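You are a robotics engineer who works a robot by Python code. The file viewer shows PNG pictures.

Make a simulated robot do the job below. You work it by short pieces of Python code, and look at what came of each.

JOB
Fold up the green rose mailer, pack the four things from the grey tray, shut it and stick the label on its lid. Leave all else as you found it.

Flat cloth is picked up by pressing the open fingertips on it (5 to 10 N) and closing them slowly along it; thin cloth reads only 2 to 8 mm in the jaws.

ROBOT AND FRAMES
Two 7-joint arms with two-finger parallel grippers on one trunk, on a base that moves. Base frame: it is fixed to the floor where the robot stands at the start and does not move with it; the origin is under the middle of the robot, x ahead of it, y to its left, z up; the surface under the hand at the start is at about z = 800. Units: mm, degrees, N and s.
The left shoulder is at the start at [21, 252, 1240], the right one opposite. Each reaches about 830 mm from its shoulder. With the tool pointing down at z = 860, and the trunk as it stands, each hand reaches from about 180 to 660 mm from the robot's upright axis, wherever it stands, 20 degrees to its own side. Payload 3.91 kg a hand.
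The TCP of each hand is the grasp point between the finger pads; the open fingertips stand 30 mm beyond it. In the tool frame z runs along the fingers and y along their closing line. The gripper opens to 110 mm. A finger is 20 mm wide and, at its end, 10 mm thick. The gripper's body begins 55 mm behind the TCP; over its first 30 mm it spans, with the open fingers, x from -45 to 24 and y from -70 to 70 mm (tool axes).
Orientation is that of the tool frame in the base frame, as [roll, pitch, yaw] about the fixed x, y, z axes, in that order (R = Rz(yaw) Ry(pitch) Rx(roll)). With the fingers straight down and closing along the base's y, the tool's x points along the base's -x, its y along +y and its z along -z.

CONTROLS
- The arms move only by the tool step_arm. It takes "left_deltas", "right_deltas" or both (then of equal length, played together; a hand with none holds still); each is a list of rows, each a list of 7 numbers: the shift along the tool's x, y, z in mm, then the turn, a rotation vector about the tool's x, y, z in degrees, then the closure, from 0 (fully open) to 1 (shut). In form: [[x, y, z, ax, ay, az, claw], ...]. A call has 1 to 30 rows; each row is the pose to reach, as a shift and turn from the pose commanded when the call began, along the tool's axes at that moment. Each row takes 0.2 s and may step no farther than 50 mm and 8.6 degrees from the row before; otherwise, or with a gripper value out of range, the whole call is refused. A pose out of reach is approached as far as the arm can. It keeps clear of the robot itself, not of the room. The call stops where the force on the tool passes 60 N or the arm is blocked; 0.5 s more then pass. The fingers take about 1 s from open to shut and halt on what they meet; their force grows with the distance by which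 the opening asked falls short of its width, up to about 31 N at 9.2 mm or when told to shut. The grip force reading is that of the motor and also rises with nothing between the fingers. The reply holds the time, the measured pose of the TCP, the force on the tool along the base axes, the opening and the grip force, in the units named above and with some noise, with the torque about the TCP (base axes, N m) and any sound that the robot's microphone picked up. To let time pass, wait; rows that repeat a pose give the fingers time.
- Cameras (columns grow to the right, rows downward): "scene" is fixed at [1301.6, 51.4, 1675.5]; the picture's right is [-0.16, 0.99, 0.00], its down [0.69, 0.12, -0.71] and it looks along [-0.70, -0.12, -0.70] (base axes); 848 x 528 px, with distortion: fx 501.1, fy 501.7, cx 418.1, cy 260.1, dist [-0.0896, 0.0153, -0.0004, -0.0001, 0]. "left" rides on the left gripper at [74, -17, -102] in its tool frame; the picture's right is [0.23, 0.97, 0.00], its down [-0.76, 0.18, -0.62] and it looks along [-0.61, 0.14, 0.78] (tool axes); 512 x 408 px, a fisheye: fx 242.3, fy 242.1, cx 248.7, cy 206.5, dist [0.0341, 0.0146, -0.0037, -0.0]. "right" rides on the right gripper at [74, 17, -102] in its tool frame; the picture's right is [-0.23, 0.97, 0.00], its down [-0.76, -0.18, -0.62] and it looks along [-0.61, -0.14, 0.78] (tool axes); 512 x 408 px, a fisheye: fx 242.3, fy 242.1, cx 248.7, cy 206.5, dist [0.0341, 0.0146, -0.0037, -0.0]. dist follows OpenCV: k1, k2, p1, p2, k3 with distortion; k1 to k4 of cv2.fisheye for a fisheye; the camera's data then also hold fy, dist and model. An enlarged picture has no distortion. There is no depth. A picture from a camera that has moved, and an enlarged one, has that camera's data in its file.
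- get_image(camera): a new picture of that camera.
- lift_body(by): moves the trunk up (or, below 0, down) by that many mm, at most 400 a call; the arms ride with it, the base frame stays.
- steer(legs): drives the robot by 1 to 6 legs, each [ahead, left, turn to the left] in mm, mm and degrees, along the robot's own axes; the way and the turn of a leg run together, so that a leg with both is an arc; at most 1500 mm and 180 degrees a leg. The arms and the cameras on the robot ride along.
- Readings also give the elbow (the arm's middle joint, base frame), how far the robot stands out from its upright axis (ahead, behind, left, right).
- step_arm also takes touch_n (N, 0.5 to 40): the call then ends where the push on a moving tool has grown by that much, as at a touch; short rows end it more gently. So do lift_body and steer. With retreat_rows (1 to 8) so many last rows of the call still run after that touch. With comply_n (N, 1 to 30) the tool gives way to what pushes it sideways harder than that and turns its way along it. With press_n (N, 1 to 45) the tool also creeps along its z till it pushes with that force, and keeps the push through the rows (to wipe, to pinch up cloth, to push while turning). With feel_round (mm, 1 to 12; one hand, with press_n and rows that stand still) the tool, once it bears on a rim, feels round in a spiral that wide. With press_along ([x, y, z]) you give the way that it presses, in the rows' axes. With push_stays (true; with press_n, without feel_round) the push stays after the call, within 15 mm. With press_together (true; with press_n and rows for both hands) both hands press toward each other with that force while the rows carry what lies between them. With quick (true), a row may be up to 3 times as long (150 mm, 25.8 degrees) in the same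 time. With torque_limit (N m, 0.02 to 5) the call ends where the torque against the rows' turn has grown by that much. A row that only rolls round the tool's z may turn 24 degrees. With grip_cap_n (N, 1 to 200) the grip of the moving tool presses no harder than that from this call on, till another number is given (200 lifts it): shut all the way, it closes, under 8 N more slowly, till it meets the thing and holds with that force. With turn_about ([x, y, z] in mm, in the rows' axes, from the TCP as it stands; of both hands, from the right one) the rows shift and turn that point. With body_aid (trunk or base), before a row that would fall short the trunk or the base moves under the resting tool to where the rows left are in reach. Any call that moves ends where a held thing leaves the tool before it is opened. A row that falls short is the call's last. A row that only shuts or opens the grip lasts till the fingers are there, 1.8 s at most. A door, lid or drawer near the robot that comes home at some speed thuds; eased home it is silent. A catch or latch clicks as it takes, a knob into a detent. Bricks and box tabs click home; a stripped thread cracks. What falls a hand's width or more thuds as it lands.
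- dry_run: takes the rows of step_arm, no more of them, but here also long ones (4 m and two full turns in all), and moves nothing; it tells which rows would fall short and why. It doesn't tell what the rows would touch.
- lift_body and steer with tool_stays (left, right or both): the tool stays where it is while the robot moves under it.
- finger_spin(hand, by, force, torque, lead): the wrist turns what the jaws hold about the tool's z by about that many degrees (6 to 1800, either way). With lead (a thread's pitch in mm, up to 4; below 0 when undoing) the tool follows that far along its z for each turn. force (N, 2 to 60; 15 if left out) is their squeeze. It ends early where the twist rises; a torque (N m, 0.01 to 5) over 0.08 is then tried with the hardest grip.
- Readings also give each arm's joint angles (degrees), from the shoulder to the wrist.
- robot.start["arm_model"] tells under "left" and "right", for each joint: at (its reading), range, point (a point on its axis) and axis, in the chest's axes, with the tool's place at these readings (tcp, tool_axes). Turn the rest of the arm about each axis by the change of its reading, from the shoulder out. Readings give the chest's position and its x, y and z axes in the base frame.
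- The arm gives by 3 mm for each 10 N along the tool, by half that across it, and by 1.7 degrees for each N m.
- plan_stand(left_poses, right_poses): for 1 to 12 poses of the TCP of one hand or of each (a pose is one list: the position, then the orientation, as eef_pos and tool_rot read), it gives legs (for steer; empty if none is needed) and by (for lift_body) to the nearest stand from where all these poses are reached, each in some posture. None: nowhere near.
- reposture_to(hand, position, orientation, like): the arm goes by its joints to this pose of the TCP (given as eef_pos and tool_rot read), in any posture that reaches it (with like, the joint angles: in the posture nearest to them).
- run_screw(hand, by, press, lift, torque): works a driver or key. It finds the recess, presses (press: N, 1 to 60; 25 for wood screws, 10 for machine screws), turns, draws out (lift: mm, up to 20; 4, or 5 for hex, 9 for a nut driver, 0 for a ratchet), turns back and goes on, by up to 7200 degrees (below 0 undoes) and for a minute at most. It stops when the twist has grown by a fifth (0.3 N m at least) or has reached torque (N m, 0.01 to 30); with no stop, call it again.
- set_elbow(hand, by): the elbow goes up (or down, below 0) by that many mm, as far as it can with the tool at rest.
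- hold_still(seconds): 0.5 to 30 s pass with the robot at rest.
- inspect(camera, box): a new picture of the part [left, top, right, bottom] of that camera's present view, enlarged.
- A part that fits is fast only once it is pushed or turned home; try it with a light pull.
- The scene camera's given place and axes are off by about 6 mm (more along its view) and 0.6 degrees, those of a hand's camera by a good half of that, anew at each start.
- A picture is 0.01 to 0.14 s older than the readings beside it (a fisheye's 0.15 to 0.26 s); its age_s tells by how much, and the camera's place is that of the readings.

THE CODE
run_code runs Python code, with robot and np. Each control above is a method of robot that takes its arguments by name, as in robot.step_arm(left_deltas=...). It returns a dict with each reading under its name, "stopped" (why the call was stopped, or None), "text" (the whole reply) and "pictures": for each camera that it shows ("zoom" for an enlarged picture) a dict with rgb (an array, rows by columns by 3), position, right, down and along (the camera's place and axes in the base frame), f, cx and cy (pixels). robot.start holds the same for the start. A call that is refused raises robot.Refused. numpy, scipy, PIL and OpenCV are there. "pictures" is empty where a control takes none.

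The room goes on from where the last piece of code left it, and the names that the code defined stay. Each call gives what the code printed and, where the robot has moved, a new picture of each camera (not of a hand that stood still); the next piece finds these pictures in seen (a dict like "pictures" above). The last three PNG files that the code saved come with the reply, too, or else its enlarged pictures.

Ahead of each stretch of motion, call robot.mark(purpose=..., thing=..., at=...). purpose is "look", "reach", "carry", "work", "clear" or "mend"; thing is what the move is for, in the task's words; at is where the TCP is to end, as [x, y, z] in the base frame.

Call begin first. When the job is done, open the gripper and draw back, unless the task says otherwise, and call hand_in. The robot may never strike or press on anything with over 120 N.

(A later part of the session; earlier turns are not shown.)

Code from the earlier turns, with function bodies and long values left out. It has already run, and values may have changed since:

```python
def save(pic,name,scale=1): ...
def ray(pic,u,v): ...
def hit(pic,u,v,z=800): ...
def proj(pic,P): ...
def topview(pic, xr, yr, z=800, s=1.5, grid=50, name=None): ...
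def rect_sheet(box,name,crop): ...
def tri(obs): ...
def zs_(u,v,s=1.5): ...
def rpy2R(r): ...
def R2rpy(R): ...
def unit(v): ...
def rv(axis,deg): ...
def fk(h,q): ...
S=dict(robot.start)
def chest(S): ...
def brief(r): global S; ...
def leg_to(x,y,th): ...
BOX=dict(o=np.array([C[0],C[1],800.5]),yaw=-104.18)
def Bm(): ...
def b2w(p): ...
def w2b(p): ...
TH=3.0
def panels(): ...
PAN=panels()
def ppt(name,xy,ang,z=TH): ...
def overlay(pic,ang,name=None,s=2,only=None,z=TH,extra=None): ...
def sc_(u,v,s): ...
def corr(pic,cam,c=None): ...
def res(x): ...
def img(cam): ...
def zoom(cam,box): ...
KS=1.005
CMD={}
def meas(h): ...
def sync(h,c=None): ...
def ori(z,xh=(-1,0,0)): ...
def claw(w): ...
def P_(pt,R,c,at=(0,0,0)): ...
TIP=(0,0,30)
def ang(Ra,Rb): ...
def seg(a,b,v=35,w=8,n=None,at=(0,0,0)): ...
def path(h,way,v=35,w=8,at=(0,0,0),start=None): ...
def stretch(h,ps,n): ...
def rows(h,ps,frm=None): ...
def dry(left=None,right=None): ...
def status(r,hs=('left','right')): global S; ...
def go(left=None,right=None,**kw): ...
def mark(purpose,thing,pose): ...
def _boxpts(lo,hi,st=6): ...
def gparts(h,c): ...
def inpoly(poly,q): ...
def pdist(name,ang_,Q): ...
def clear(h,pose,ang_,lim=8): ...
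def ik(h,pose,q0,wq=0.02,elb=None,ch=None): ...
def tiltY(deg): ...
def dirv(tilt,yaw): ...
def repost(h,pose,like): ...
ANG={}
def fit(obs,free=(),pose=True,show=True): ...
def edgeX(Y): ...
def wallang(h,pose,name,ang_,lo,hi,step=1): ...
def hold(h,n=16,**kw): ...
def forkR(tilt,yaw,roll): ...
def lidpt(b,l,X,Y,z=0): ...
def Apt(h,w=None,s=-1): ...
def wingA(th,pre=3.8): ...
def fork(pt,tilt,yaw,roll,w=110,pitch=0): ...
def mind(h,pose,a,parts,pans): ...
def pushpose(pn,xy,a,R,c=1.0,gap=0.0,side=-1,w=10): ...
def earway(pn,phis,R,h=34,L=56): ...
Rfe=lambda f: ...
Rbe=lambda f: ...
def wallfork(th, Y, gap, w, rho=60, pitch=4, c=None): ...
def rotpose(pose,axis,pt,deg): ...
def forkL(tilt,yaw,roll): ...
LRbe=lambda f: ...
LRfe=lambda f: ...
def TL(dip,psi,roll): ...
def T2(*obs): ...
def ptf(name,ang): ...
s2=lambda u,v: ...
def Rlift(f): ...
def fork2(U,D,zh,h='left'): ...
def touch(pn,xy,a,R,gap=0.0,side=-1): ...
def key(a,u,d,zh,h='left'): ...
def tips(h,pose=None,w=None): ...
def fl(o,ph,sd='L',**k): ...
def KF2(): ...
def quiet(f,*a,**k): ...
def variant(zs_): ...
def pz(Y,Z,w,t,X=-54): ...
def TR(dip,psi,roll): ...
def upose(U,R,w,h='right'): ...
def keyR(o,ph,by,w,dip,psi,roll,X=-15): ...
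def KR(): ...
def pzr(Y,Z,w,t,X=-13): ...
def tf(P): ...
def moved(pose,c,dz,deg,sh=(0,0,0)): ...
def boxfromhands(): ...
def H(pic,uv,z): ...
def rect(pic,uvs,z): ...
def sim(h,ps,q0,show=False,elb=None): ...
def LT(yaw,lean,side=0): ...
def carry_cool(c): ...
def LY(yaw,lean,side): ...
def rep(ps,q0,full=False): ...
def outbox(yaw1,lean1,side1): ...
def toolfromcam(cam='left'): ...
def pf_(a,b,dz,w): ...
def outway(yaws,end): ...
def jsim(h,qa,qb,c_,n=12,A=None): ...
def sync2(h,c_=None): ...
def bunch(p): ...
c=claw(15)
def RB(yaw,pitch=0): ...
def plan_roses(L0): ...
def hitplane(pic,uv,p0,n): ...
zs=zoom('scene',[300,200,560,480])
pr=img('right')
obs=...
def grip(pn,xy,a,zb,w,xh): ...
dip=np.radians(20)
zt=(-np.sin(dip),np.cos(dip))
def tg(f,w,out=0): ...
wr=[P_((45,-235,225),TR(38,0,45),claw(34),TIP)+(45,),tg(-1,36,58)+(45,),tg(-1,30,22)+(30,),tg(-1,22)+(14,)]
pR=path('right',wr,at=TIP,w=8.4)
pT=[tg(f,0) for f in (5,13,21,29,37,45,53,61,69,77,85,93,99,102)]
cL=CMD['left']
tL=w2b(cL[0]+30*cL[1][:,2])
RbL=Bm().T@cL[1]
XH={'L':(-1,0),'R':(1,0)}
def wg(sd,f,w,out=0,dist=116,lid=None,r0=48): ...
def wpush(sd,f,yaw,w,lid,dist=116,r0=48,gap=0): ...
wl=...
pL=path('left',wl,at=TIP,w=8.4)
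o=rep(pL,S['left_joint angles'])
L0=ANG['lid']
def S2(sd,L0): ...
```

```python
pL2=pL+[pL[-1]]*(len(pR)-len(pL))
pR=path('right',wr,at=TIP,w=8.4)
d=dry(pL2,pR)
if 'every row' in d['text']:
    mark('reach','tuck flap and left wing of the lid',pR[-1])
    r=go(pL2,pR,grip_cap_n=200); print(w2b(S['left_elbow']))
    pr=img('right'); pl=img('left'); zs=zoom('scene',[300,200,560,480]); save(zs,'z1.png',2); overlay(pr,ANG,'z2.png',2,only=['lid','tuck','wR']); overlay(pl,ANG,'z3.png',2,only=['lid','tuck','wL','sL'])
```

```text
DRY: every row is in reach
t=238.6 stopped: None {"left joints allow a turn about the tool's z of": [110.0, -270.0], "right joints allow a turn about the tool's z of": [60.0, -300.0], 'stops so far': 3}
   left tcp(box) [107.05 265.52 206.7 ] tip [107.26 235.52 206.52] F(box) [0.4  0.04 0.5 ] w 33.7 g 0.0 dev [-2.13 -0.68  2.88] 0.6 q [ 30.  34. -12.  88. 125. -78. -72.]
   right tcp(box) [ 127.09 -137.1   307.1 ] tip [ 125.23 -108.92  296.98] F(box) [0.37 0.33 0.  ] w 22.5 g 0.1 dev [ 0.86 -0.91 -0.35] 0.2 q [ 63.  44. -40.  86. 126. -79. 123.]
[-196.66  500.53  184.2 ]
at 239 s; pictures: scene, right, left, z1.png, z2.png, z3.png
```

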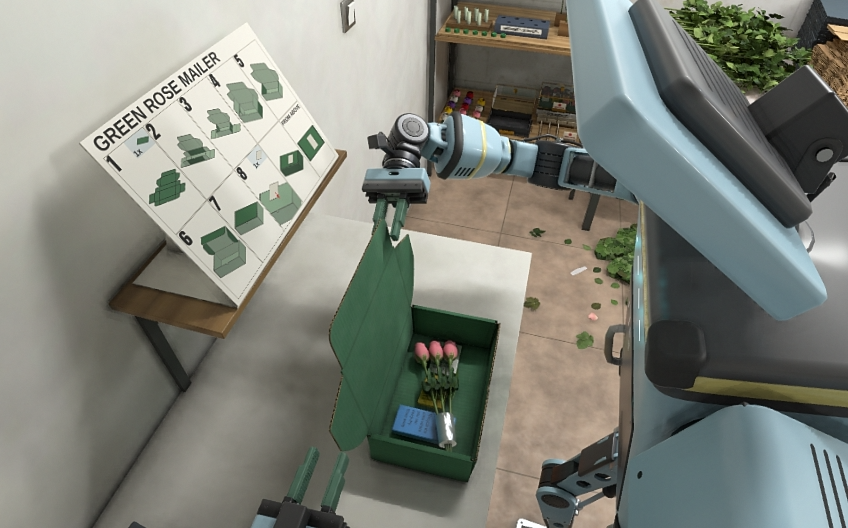

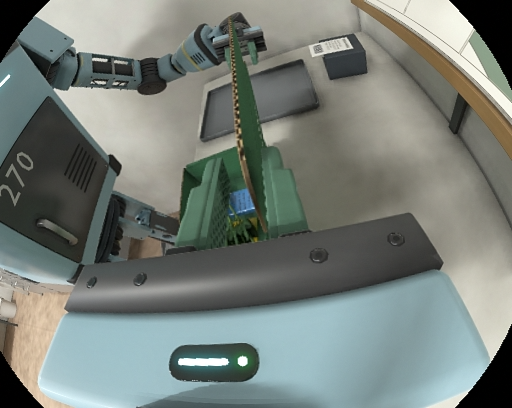

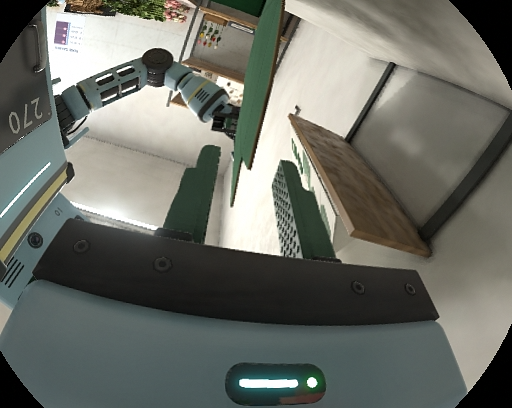

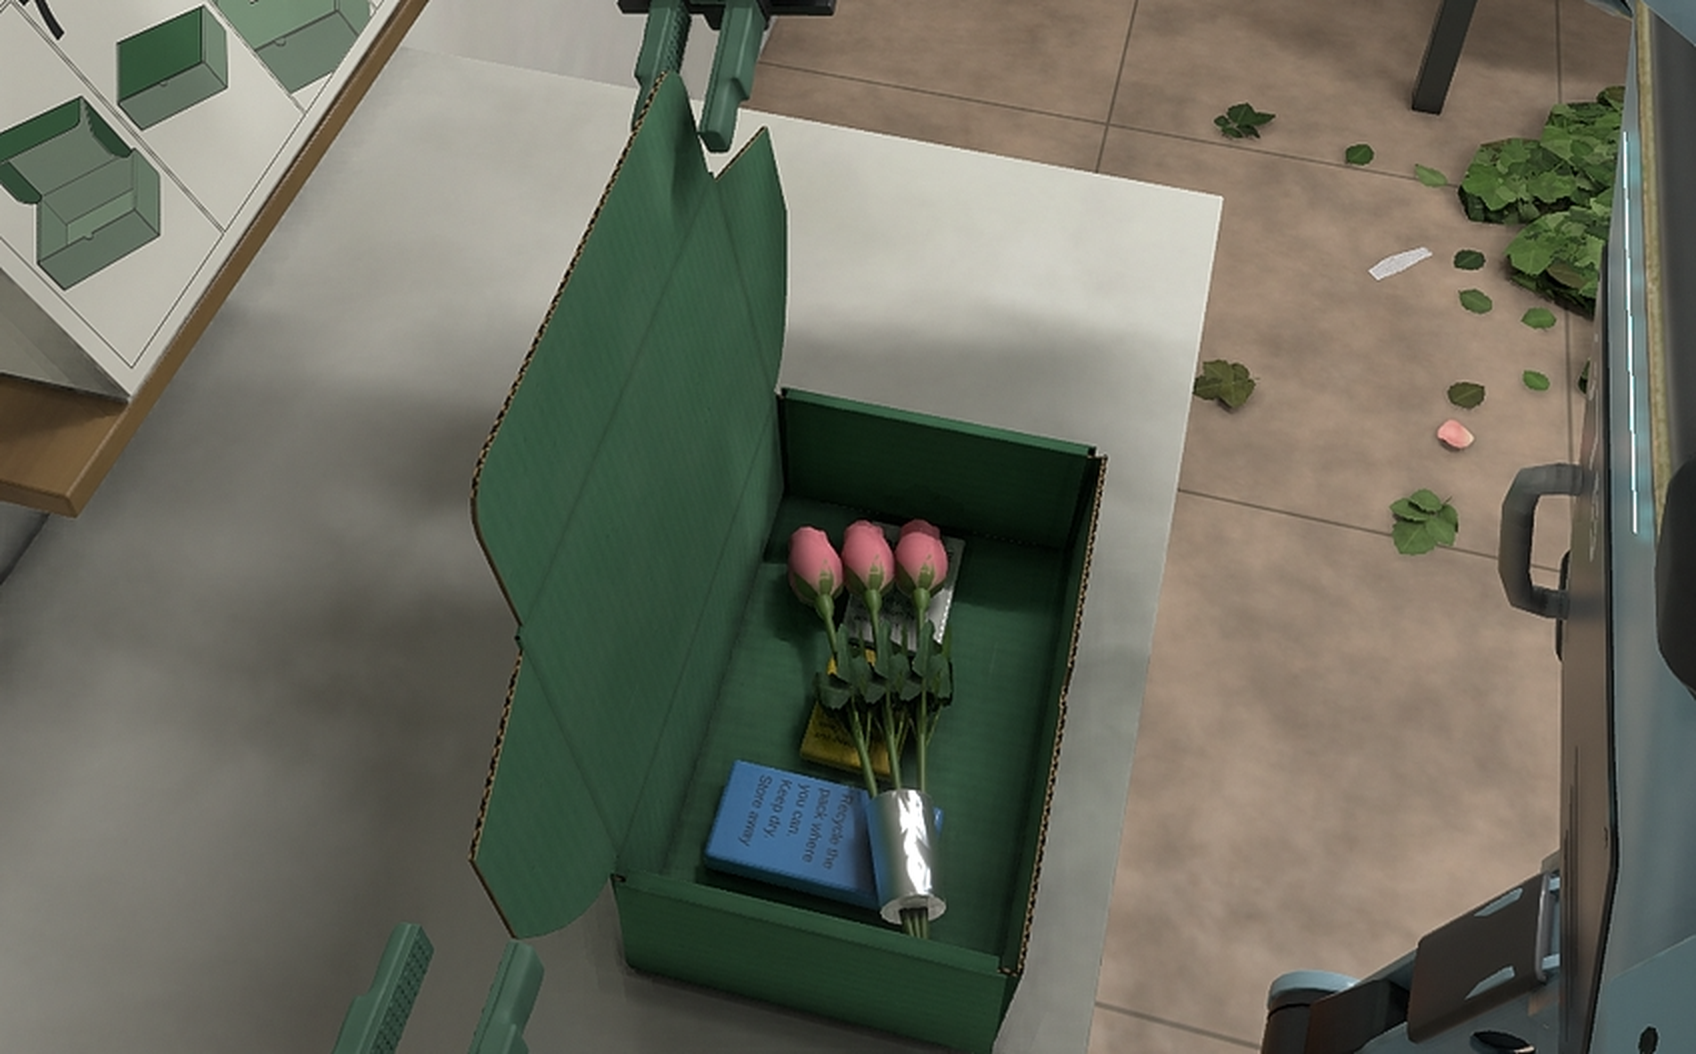

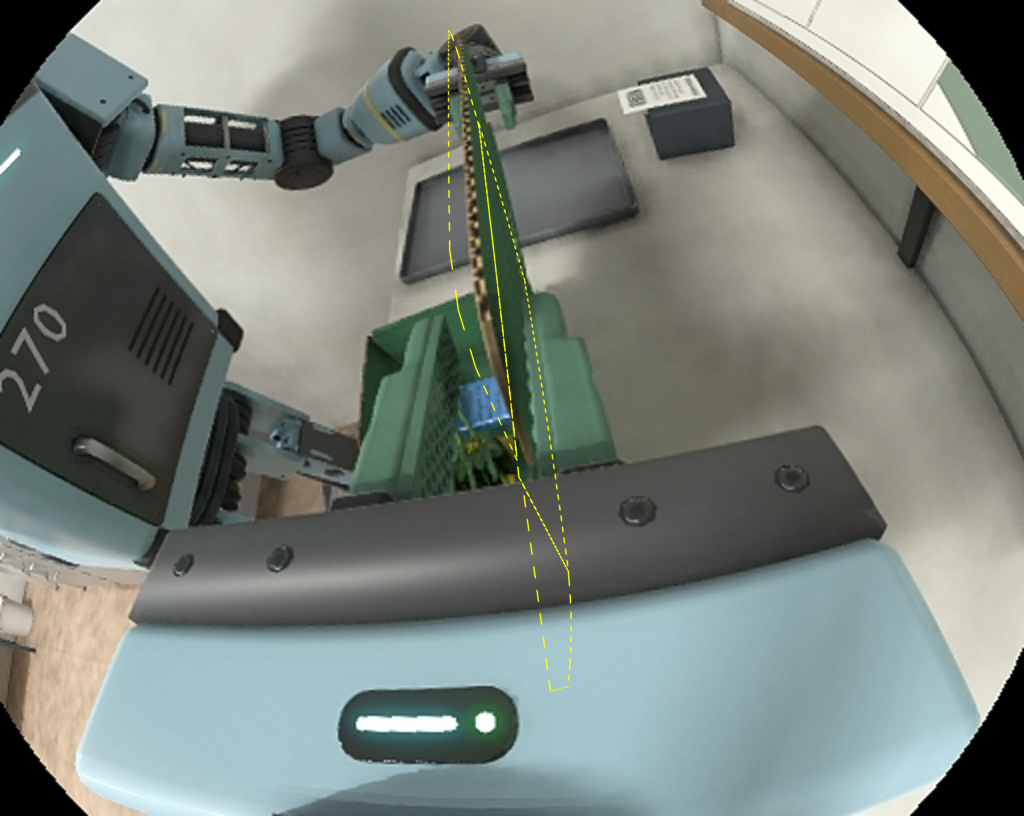

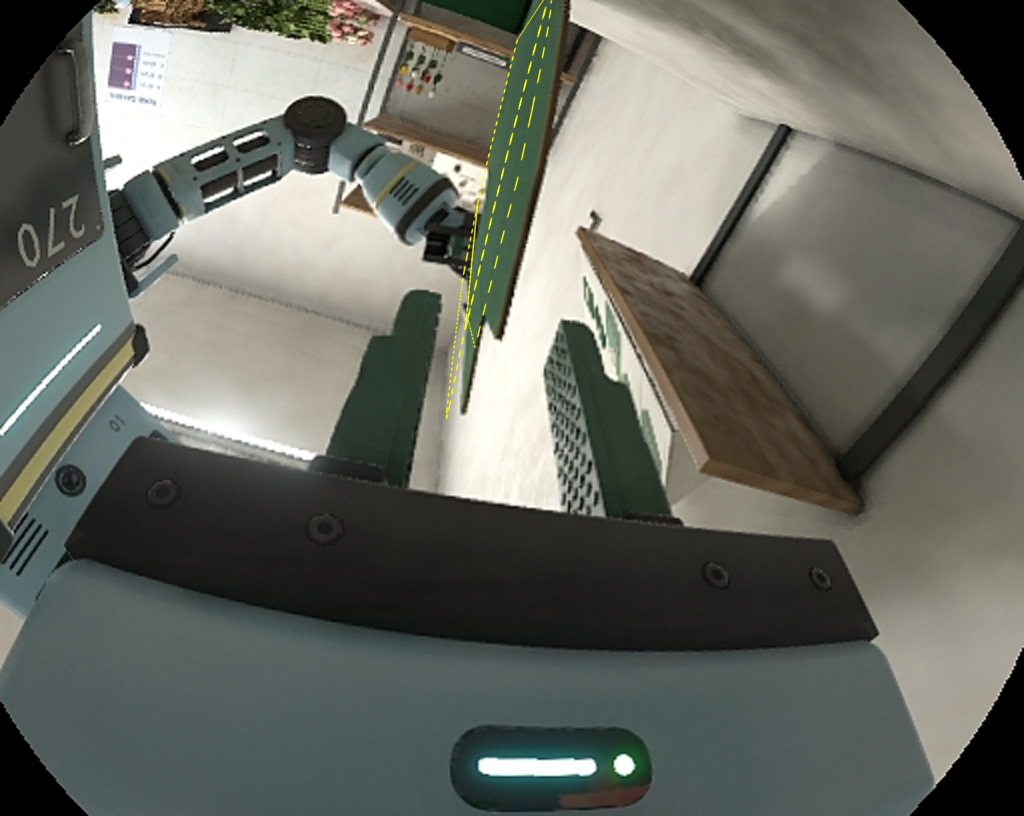

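```python
g0=tg(-1,0)
mark('work','crease the tuck flap of the lid',pT[-1])
r=go(None,[g0],grip_cap_n=20)
if S['right_width']<6:
    r=go(None,pT); print(np.array(S['right_ft_torque'])@Bm())
    zs=zoom('scene',[300,200,560,480]); overlay(zs,{**ANG,'tuck':102},'z1.png',2,only=['lid','tuck','wL','wR','front','sL','sR'])
```

```text
t=239.6 stopped: None {'left_mean force': [-0.16, -0.19, 0.05], 'right_mean force': [0.04, -0.32, 0.05], "right joints allow a turn about the tool's z of": [60.0, -300.0], 'stops so far': 3}
   right tcp(box) [ 127.07 -136.9   306.6 ] tip [ 125.21 -108.72  296.48] F(box) [ 0.54 -0.45 -1.  ] w 2.2 g 29.8 dev [ 0.84 -0.71 -0.85] 0.2 q [ 63.  44. -40.  86. 126. -79. 123.]
t=242.7 stopped: None {"right joints allow a turn about the tool's z of": [180.0, -200.0], 'stops so far': 3}
   right tcp(box) [  63.67 -137.47  255.2 ] tip [  73.96 -109.29  255.51] F(box) [-0.57  0.75 -0.2 ] w 2.3 g 19.4 dev [-1.06 -1.28 -0.7 ] 0.7 q [ 20.  38.  -9. 110. 120. -55.  18.]
[-0.07  0.34  0.14]
at 243 s; pictures: scene, right, z1.png
```

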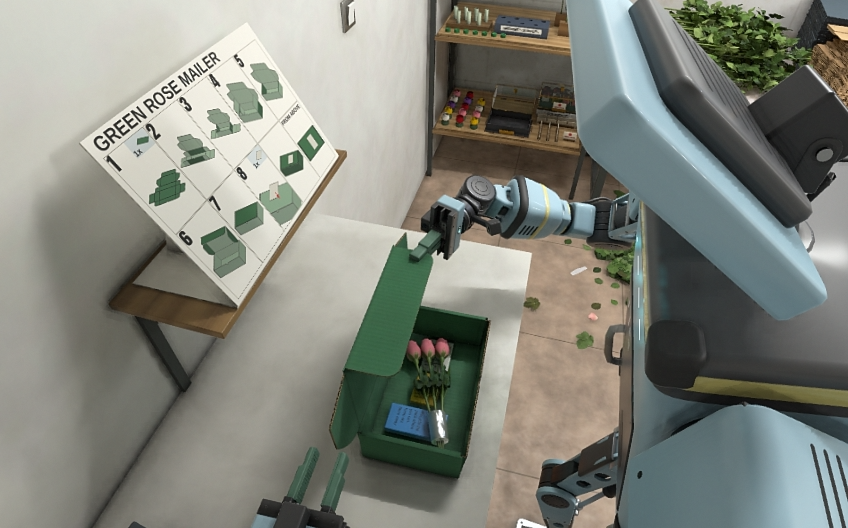

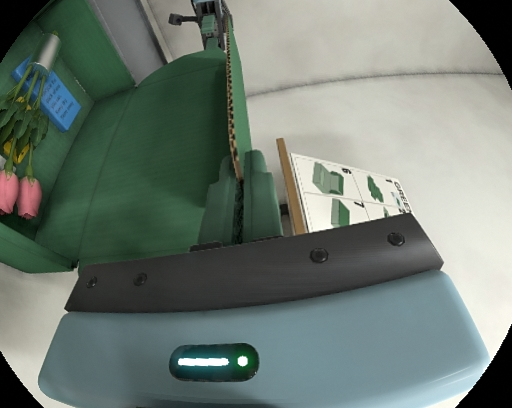

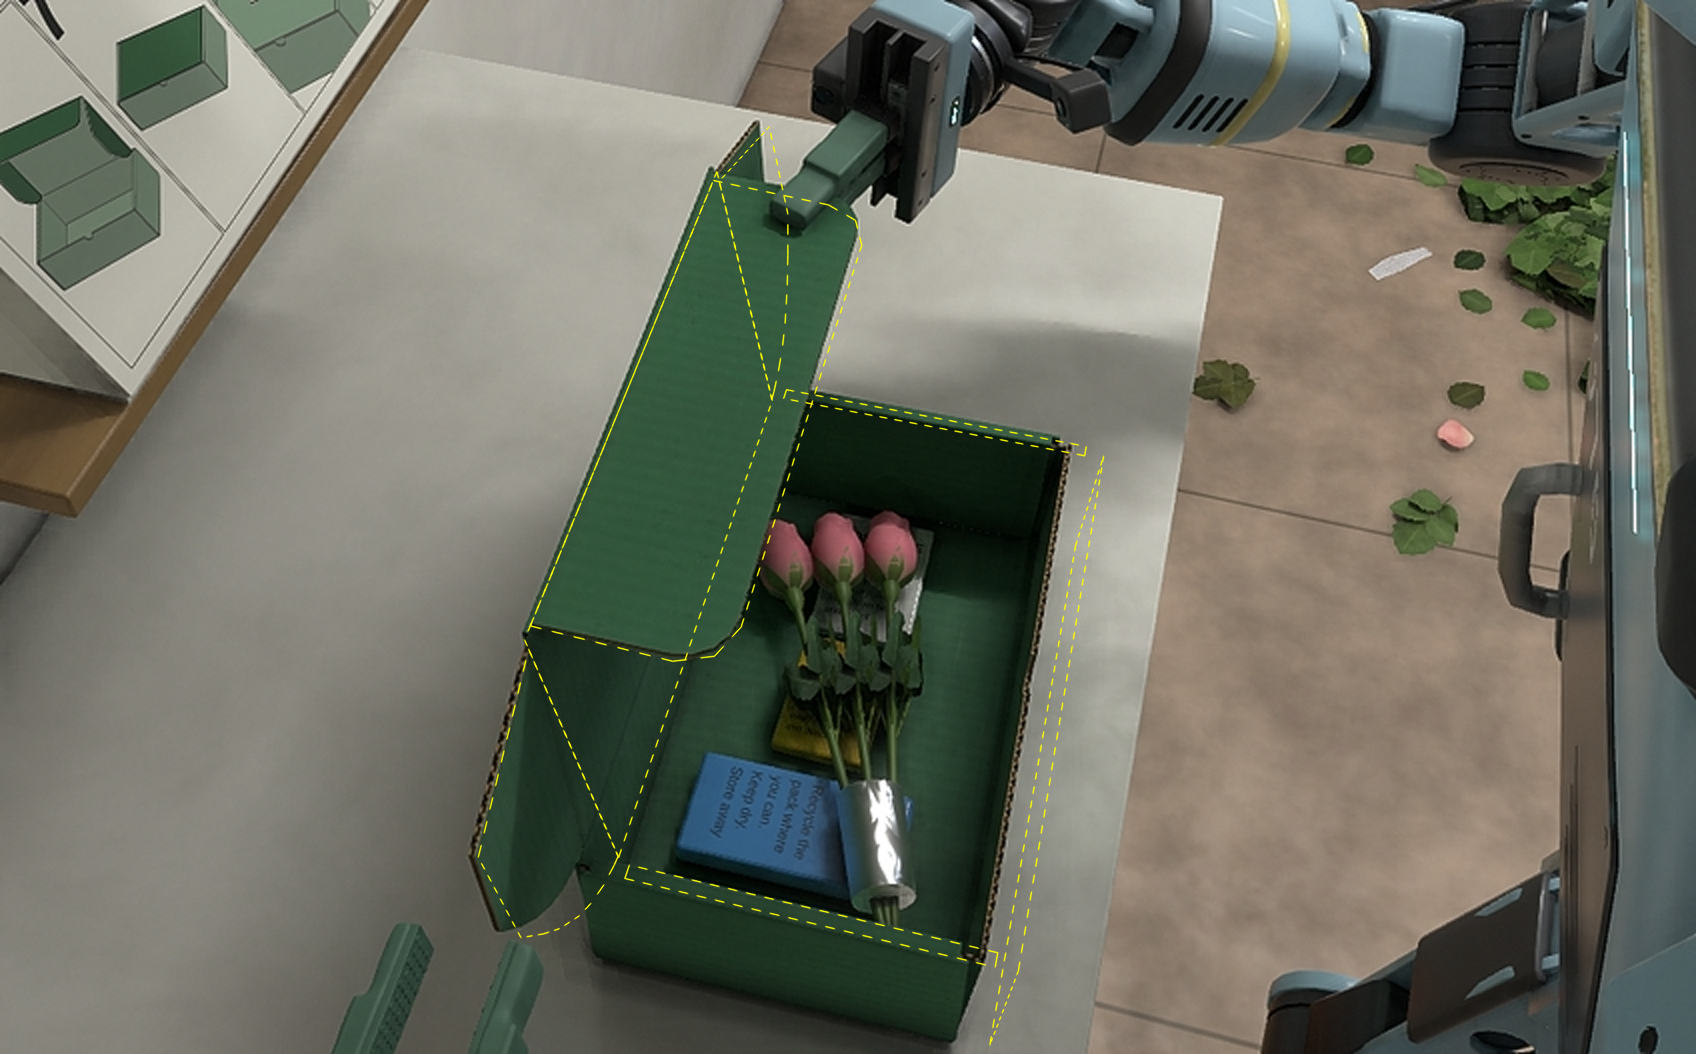

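```python
import inspect as _ins
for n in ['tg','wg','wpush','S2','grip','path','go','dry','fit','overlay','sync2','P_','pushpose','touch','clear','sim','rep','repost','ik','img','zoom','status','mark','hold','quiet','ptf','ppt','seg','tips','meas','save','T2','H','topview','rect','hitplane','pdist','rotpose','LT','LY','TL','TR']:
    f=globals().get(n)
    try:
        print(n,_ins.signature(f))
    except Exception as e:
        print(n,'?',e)
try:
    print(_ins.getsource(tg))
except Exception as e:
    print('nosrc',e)
print(BOX); print(ANG); print(PAN)
status()
```

```text
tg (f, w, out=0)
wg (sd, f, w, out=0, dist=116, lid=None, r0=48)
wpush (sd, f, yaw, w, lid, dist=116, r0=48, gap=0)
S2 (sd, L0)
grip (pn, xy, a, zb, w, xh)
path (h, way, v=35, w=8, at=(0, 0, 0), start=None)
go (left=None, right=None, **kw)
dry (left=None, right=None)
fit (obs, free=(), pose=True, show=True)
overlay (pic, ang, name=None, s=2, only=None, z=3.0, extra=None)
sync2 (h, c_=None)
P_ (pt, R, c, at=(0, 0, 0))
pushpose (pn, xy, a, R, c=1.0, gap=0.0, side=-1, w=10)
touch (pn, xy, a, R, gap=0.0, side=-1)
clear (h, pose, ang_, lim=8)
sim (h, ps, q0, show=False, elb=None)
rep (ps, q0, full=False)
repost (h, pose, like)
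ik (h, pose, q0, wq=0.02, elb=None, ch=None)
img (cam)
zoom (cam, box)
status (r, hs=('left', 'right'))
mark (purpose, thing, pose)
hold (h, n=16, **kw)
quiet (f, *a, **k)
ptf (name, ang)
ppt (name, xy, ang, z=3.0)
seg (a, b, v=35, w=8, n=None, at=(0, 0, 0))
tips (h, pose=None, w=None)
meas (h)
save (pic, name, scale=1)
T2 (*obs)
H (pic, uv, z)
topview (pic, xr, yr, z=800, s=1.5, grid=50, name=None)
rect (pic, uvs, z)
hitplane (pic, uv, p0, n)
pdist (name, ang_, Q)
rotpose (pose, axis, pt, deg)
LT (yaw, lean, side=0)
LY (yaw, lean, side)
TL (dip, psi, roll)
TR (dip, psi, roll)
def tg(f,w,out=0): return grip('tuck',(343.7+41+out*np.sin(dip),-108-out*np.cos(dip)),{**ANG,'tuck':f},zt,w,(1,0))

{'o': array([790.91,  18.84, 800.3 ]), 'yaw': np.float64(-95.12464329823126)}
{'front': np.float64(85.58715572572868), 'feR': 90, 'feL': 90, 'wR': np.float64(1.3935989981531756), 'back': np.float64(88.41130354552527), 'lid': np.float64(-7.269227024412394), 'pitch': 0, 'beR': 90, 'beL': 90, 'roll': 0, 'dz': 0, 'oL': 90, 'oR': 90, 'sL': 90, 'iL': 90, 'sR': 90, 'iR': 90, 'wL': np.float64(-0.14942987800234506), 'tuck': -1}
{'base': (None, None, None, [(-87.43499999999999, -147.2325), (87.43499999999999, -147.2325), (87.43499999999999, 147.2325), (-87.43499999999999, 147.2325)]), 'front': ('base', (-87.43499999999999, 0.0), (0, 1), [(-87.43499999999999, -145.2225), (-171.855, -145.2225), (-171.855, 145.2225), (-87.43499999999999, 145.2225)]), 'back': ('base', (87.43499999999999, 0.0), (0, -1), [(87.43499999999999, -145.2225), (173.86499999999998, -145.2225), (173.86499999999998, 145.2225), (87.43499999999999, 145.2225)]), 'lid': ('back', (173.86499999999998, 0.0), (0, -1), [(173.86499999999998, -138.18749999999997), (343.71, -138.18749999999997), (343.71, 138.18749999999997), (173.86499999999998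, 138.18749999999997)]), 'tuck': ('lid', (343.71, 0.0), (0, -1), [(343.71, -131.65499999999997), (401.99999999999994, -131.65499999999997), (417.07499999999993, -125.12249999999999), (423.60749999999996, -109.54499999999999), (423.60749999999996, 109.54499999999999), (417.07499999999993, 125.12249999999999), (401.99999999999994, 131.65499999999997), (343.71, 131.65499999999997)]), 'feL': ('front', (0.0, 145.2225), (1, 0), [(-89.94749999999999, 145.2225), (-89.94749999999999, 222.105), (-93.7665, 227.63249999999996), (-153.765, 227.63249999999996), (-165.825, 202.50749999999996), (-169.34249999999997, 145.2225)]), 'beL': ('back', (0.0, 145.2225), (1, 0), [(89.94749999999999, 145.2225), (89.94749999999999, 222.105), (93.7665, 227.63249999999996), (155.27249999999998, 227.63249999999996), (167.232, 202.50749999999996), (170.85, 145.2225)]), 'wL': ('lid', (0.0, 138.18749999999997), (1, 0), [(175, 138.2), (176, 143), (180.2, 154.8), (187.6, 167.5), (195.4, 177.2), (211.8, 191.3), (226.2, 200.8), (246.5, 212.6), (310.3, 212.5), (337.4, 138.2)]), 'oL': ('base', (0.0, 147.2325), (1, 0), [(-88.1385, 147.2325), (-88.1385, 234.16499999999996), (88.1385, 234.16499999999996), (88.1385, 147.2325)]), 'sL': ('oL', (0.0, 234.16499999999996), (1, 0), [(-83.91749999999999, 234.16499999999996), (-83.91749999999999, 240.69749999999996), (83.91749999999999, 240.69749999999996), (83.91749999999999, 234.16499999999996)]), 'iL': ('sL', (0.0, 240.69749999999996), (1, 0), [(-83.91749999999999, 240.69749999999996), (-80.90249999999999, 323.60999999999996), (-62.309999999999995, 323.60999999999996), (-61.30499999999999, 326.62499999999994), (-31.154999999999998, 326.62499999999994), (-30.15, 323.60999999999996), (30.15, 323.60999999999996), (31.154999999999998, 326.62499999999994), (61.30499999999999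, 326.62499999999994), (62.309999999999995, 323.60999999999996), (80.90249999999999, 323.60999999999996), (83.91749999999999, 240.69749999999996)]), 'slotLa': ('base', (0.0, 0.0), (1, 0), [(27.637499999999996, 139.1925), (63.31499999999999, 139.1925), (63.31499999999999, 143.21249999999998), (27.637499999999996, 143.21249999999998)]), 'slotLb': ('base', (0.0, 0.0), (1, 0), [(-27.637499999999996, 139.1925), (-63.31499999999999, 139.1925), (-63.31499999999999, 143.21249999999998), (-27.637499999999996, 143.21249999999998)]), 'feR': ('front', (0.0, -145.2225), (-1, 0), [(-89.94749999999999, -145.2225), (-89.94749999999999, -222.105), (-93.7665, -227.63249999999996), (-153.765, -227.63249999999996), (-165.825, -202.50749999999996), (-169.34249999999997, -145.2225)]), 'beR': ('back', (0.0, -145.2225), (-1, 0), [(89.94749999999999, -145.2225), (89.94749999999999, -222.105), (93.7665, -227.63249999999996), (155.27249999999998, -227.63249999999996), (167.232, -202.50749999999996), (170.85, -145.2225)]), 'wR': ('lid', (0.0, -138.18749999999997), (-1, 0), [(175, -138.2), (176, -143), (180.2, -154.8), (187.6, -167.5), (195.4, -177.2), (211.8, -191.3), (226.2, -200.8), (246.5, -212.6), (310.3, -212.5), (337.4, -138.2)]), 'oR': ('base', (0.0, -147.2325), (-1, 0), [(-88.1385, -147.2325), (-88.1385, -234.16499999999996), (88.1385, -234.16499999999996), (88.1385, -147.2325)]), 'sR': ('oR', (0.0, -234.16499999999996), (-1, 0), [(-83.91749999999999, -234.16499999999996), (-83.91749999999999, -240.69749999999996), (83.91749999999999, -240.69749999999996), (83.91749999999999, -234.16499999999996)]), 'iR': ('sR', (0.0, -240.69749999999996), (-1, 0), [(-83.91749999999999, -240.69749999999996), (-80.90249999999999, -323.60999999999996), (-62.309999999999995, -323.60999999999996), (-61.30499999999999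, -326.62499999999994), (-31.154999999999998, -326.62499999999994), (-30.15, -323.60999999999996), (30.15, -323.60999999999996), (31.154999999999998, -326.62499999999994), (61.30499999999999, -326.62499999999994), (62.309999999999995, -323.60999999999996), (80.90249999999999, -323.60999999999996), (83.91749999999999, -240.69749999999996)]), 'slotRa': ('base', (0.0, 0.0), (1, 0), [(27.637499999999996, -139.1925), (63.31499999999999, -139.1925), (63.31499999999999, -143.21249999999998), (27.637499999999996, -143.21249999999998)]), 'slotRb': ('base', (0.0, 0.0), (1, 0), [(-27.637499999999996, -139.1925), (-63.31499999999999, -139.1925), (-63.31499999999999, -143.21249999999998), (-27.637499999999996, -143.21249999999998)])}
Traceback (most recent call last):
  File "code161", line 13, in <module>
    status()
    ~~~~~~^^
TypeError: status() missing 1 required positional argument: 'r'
at 243 s; pictures: none, as the robot has not moved
```

```python
ps=img('scene'); pl=img('left'); pr=img('right')
z=zoom('scene',[300,200,560,480])
ANG['tuck']=100
overlay(z,ANG,'a.png',s=1)
overlay(pl,ANG,'b.png'); overlay(pr,ANG,'c.png')
print(z['rgb'].shape)
```

```text
(527, 848, 3)
at 243 s; pictures: a.png, b.png, c.png
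```

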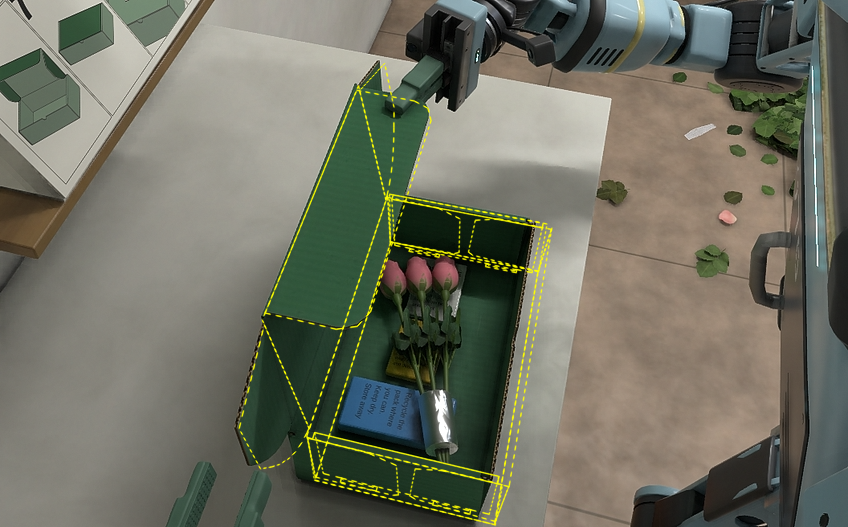

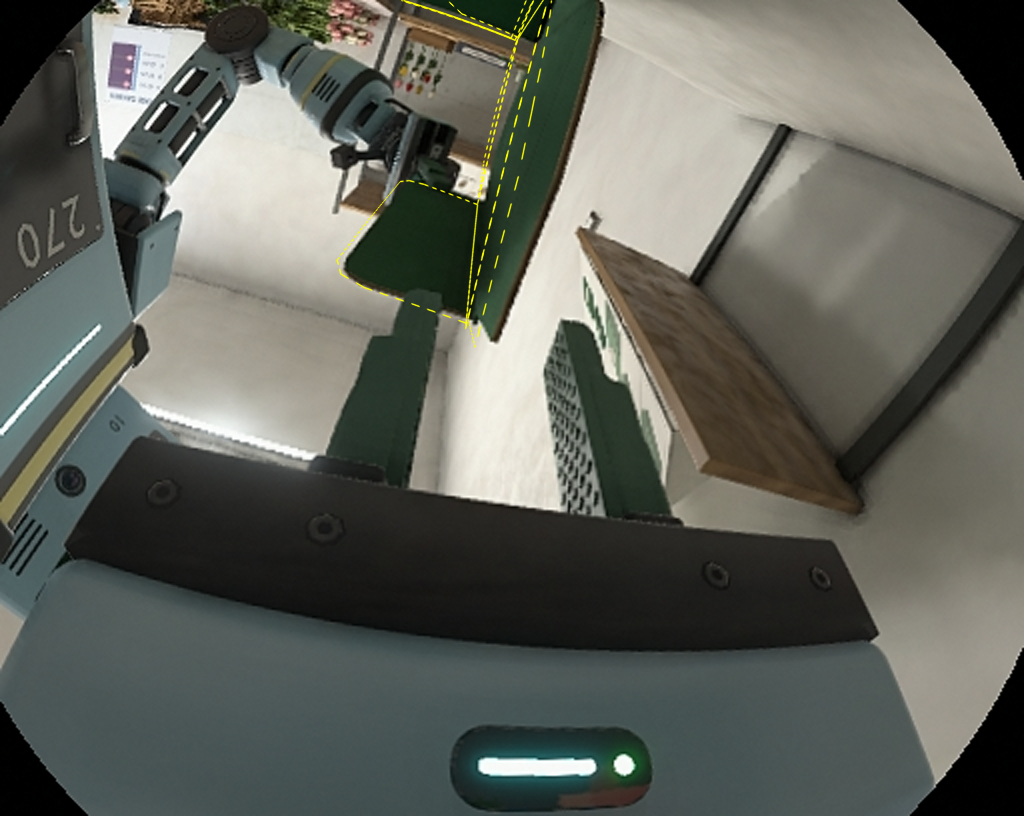

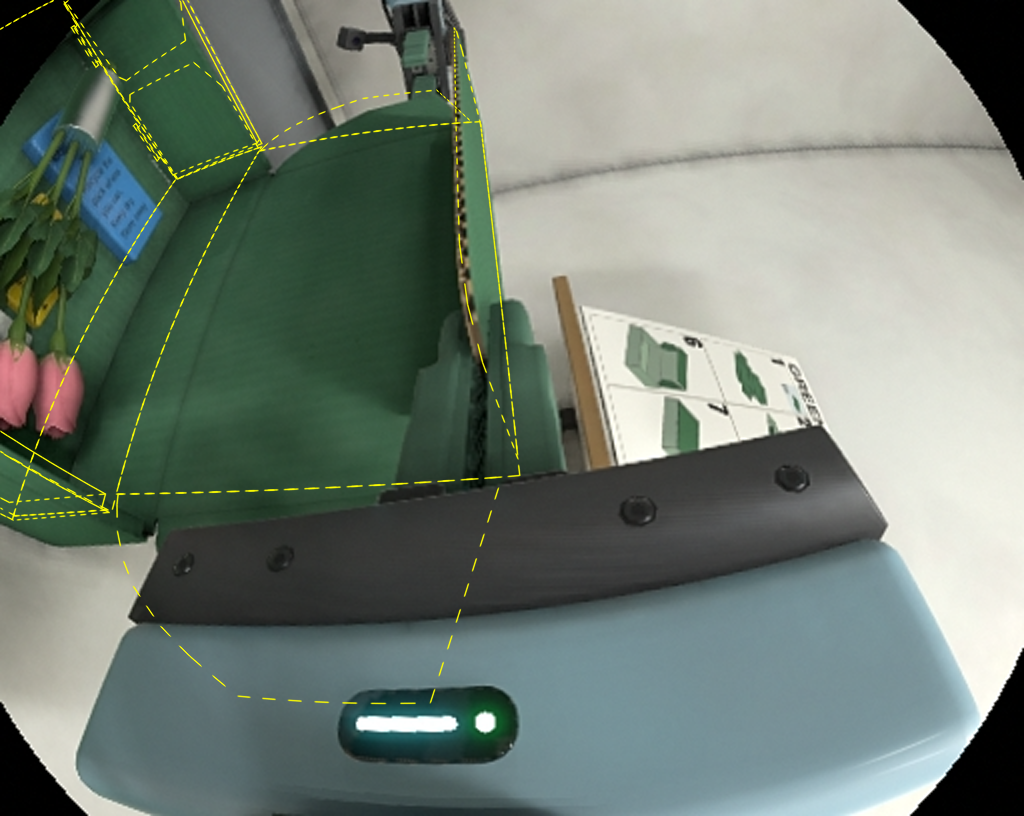

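```python
save(z,'a.png',2); save(pl,'b.png',2); save(pr,'c.png',2)
```

```text
at 243 s; pictures: a.png, b.png, c.png
```

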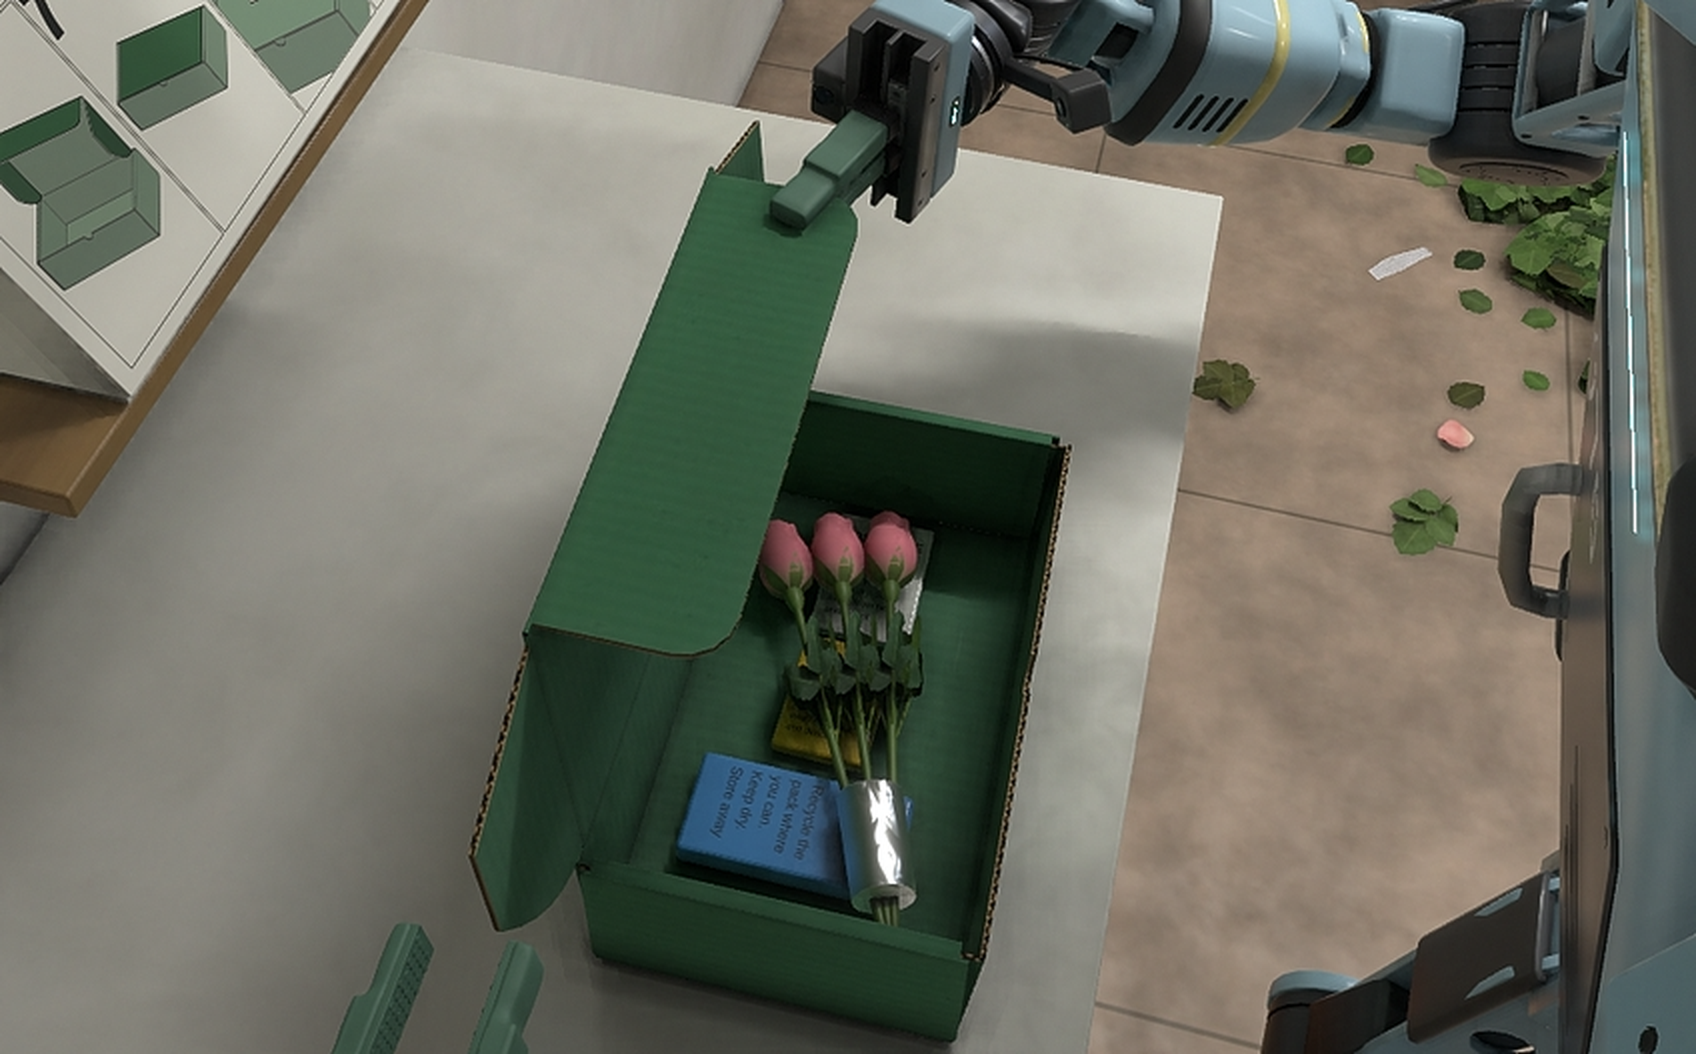

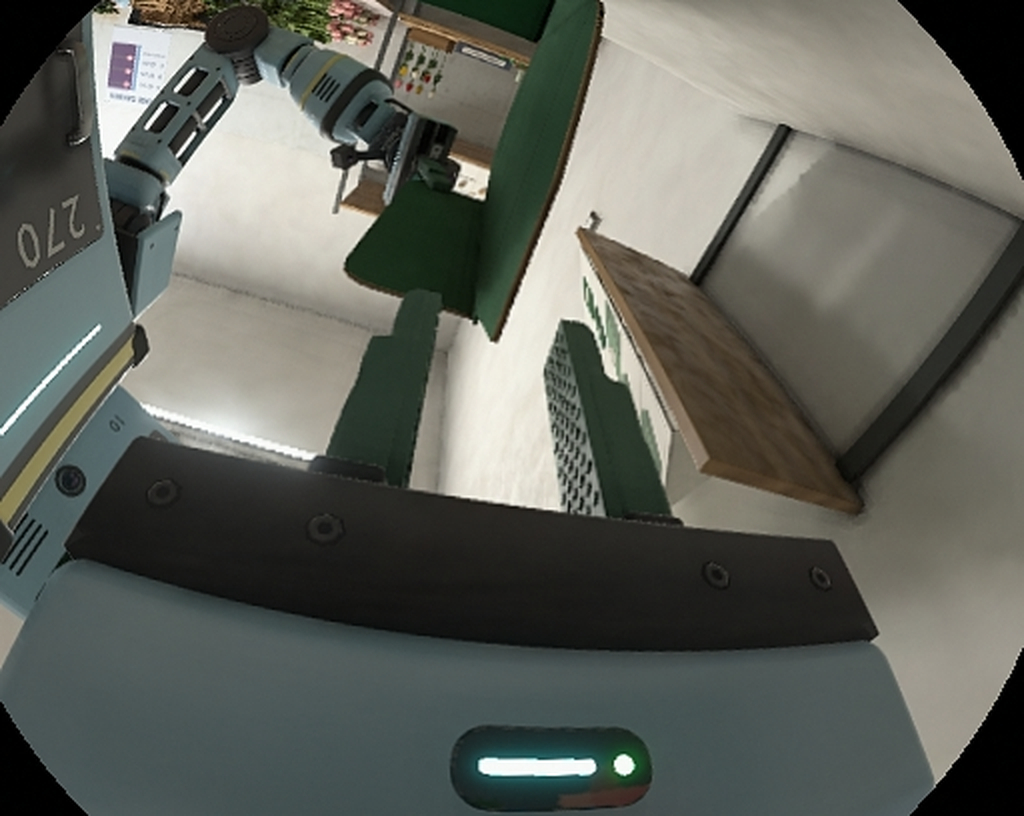

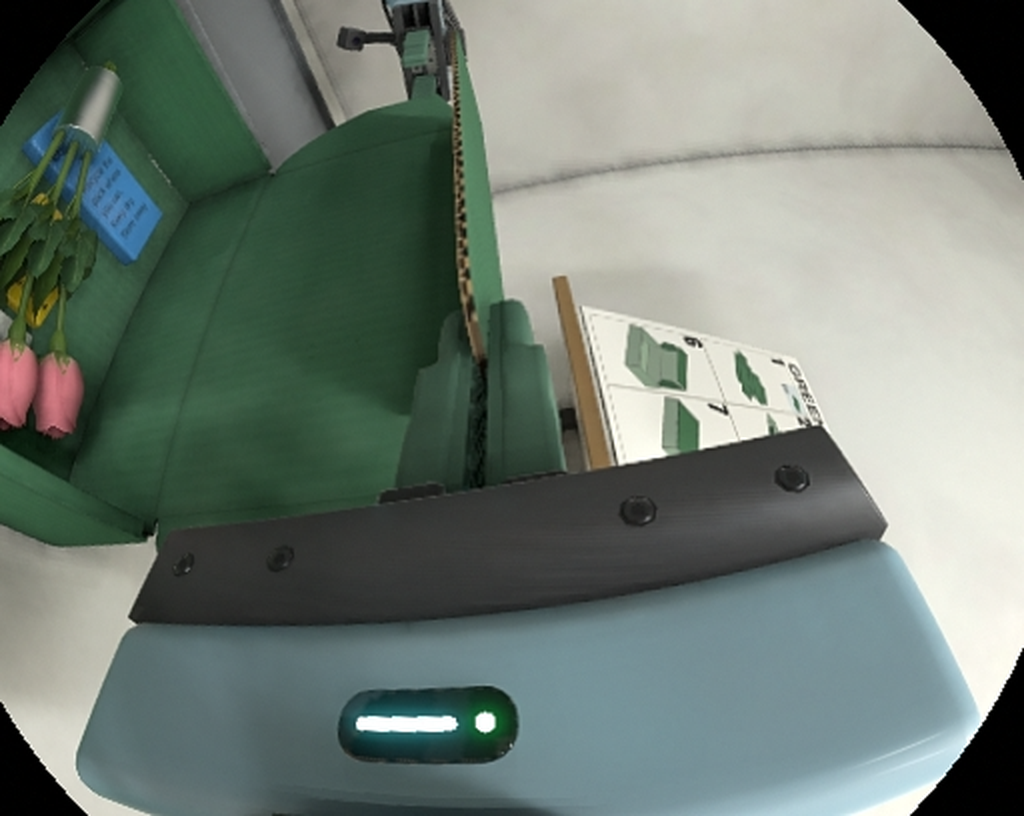

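```python
ANG['tuck']=-1
oldtg=[tg(f,0) for f in (95,88,81,74,67,60)]+[tg(57,14),tg(57,28),tg(57,30,25),tg(57,30,50)]
oldBOX={'o':BOX['o'].copy(),'yaw':BOX['yaw']}; oldANG=dict(ANG)
ANG['tuck']=100
obs=[(z,'front',(-171,144.5),s2(979,958)),(z,'front',(-171,-144.5),s2(1067,447)),(z,'oL',(87.7,233),s2(580,868),0),(z,'oL',(87.7,146.5),s2(596,957),0),(z,'oL',(-87.7,146.5),s2(953,1041),0),
(z,'lid',(342,137.5),s2(526,633)),(z,'lid',(342,-137.5),s2(710,169)),(z,'wL',(308.8,211.4),s2(473,856)),(z,'wR',(308.8,-211.4),s2(756,122)),(pl,'wL',(308.8,211.4),s2(496,340)),(pl,'lid',(342,137.5),s2(476,321))]
fit(obs,free=('lid','wL','wR','front'))
overlay(z,ANG,'a.png',s=2)
print(BOX,XH,KS)
ANG['tuck']=57
aa={**ANG,'lid':-5.5}
way=oldtg+[wg('R',0,34,52,lid=-5.5)]
pR=path('right',way,v=30,w=7.5)
print(len(pR))
for p in pR[8:]:
    print(np.round(tips('right',p)),clear('right',p,aa,12))
d=dry(right=pR)
```

```text
shift [16.8  -1.93] dyaw 0.20 {'lid': np.float64(-2.5), 'wL': np.float64(0.1), 'wR': np.float64(0.6), 'front': np.float64(86.7)} res mm [1.26 1.3  1.15 1.39 1.37 2.73 1.68 3.8  0.79 5.92 6.66]
{'o': array([787.48,   2.28, 800.3 ]), 'yaw': np.float64(-94.92158791129148)} {'L': (-1, 0), 'R': (1, 0)} 1.005
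18
[[  76. -130.  306.]
 [  49. -130.  276.]] ['f+-tuck 7']
[[  70. -153.  312.]
 [  43. -153.  282.]] []
[[  77. -164.  298.]
 [  47. -163.  272.]] []
[[  85. -175.  285.]
 [  51. -173.  262.]] []
[[  93. -186.  271.]
 [  56. -184.  252.]] []
[[ 100. -196.  257.]
 [  61. -194.  242.]] []
[[ 107. -207.  243.]
 [  66. -205.  233.]] ['f+-wR 6']
[[ 114. -217.  229.]
 [  71. -216.  224.]] ['f+-wR 5']
[[ 121. -228.  215.]
 [  77. -227.  216.]] []
[[ 127. -238.  202.]
 [  84. -238.  207.]] []
DRY: every row is in reach
at 243 s; pictures: scene, a.png
```

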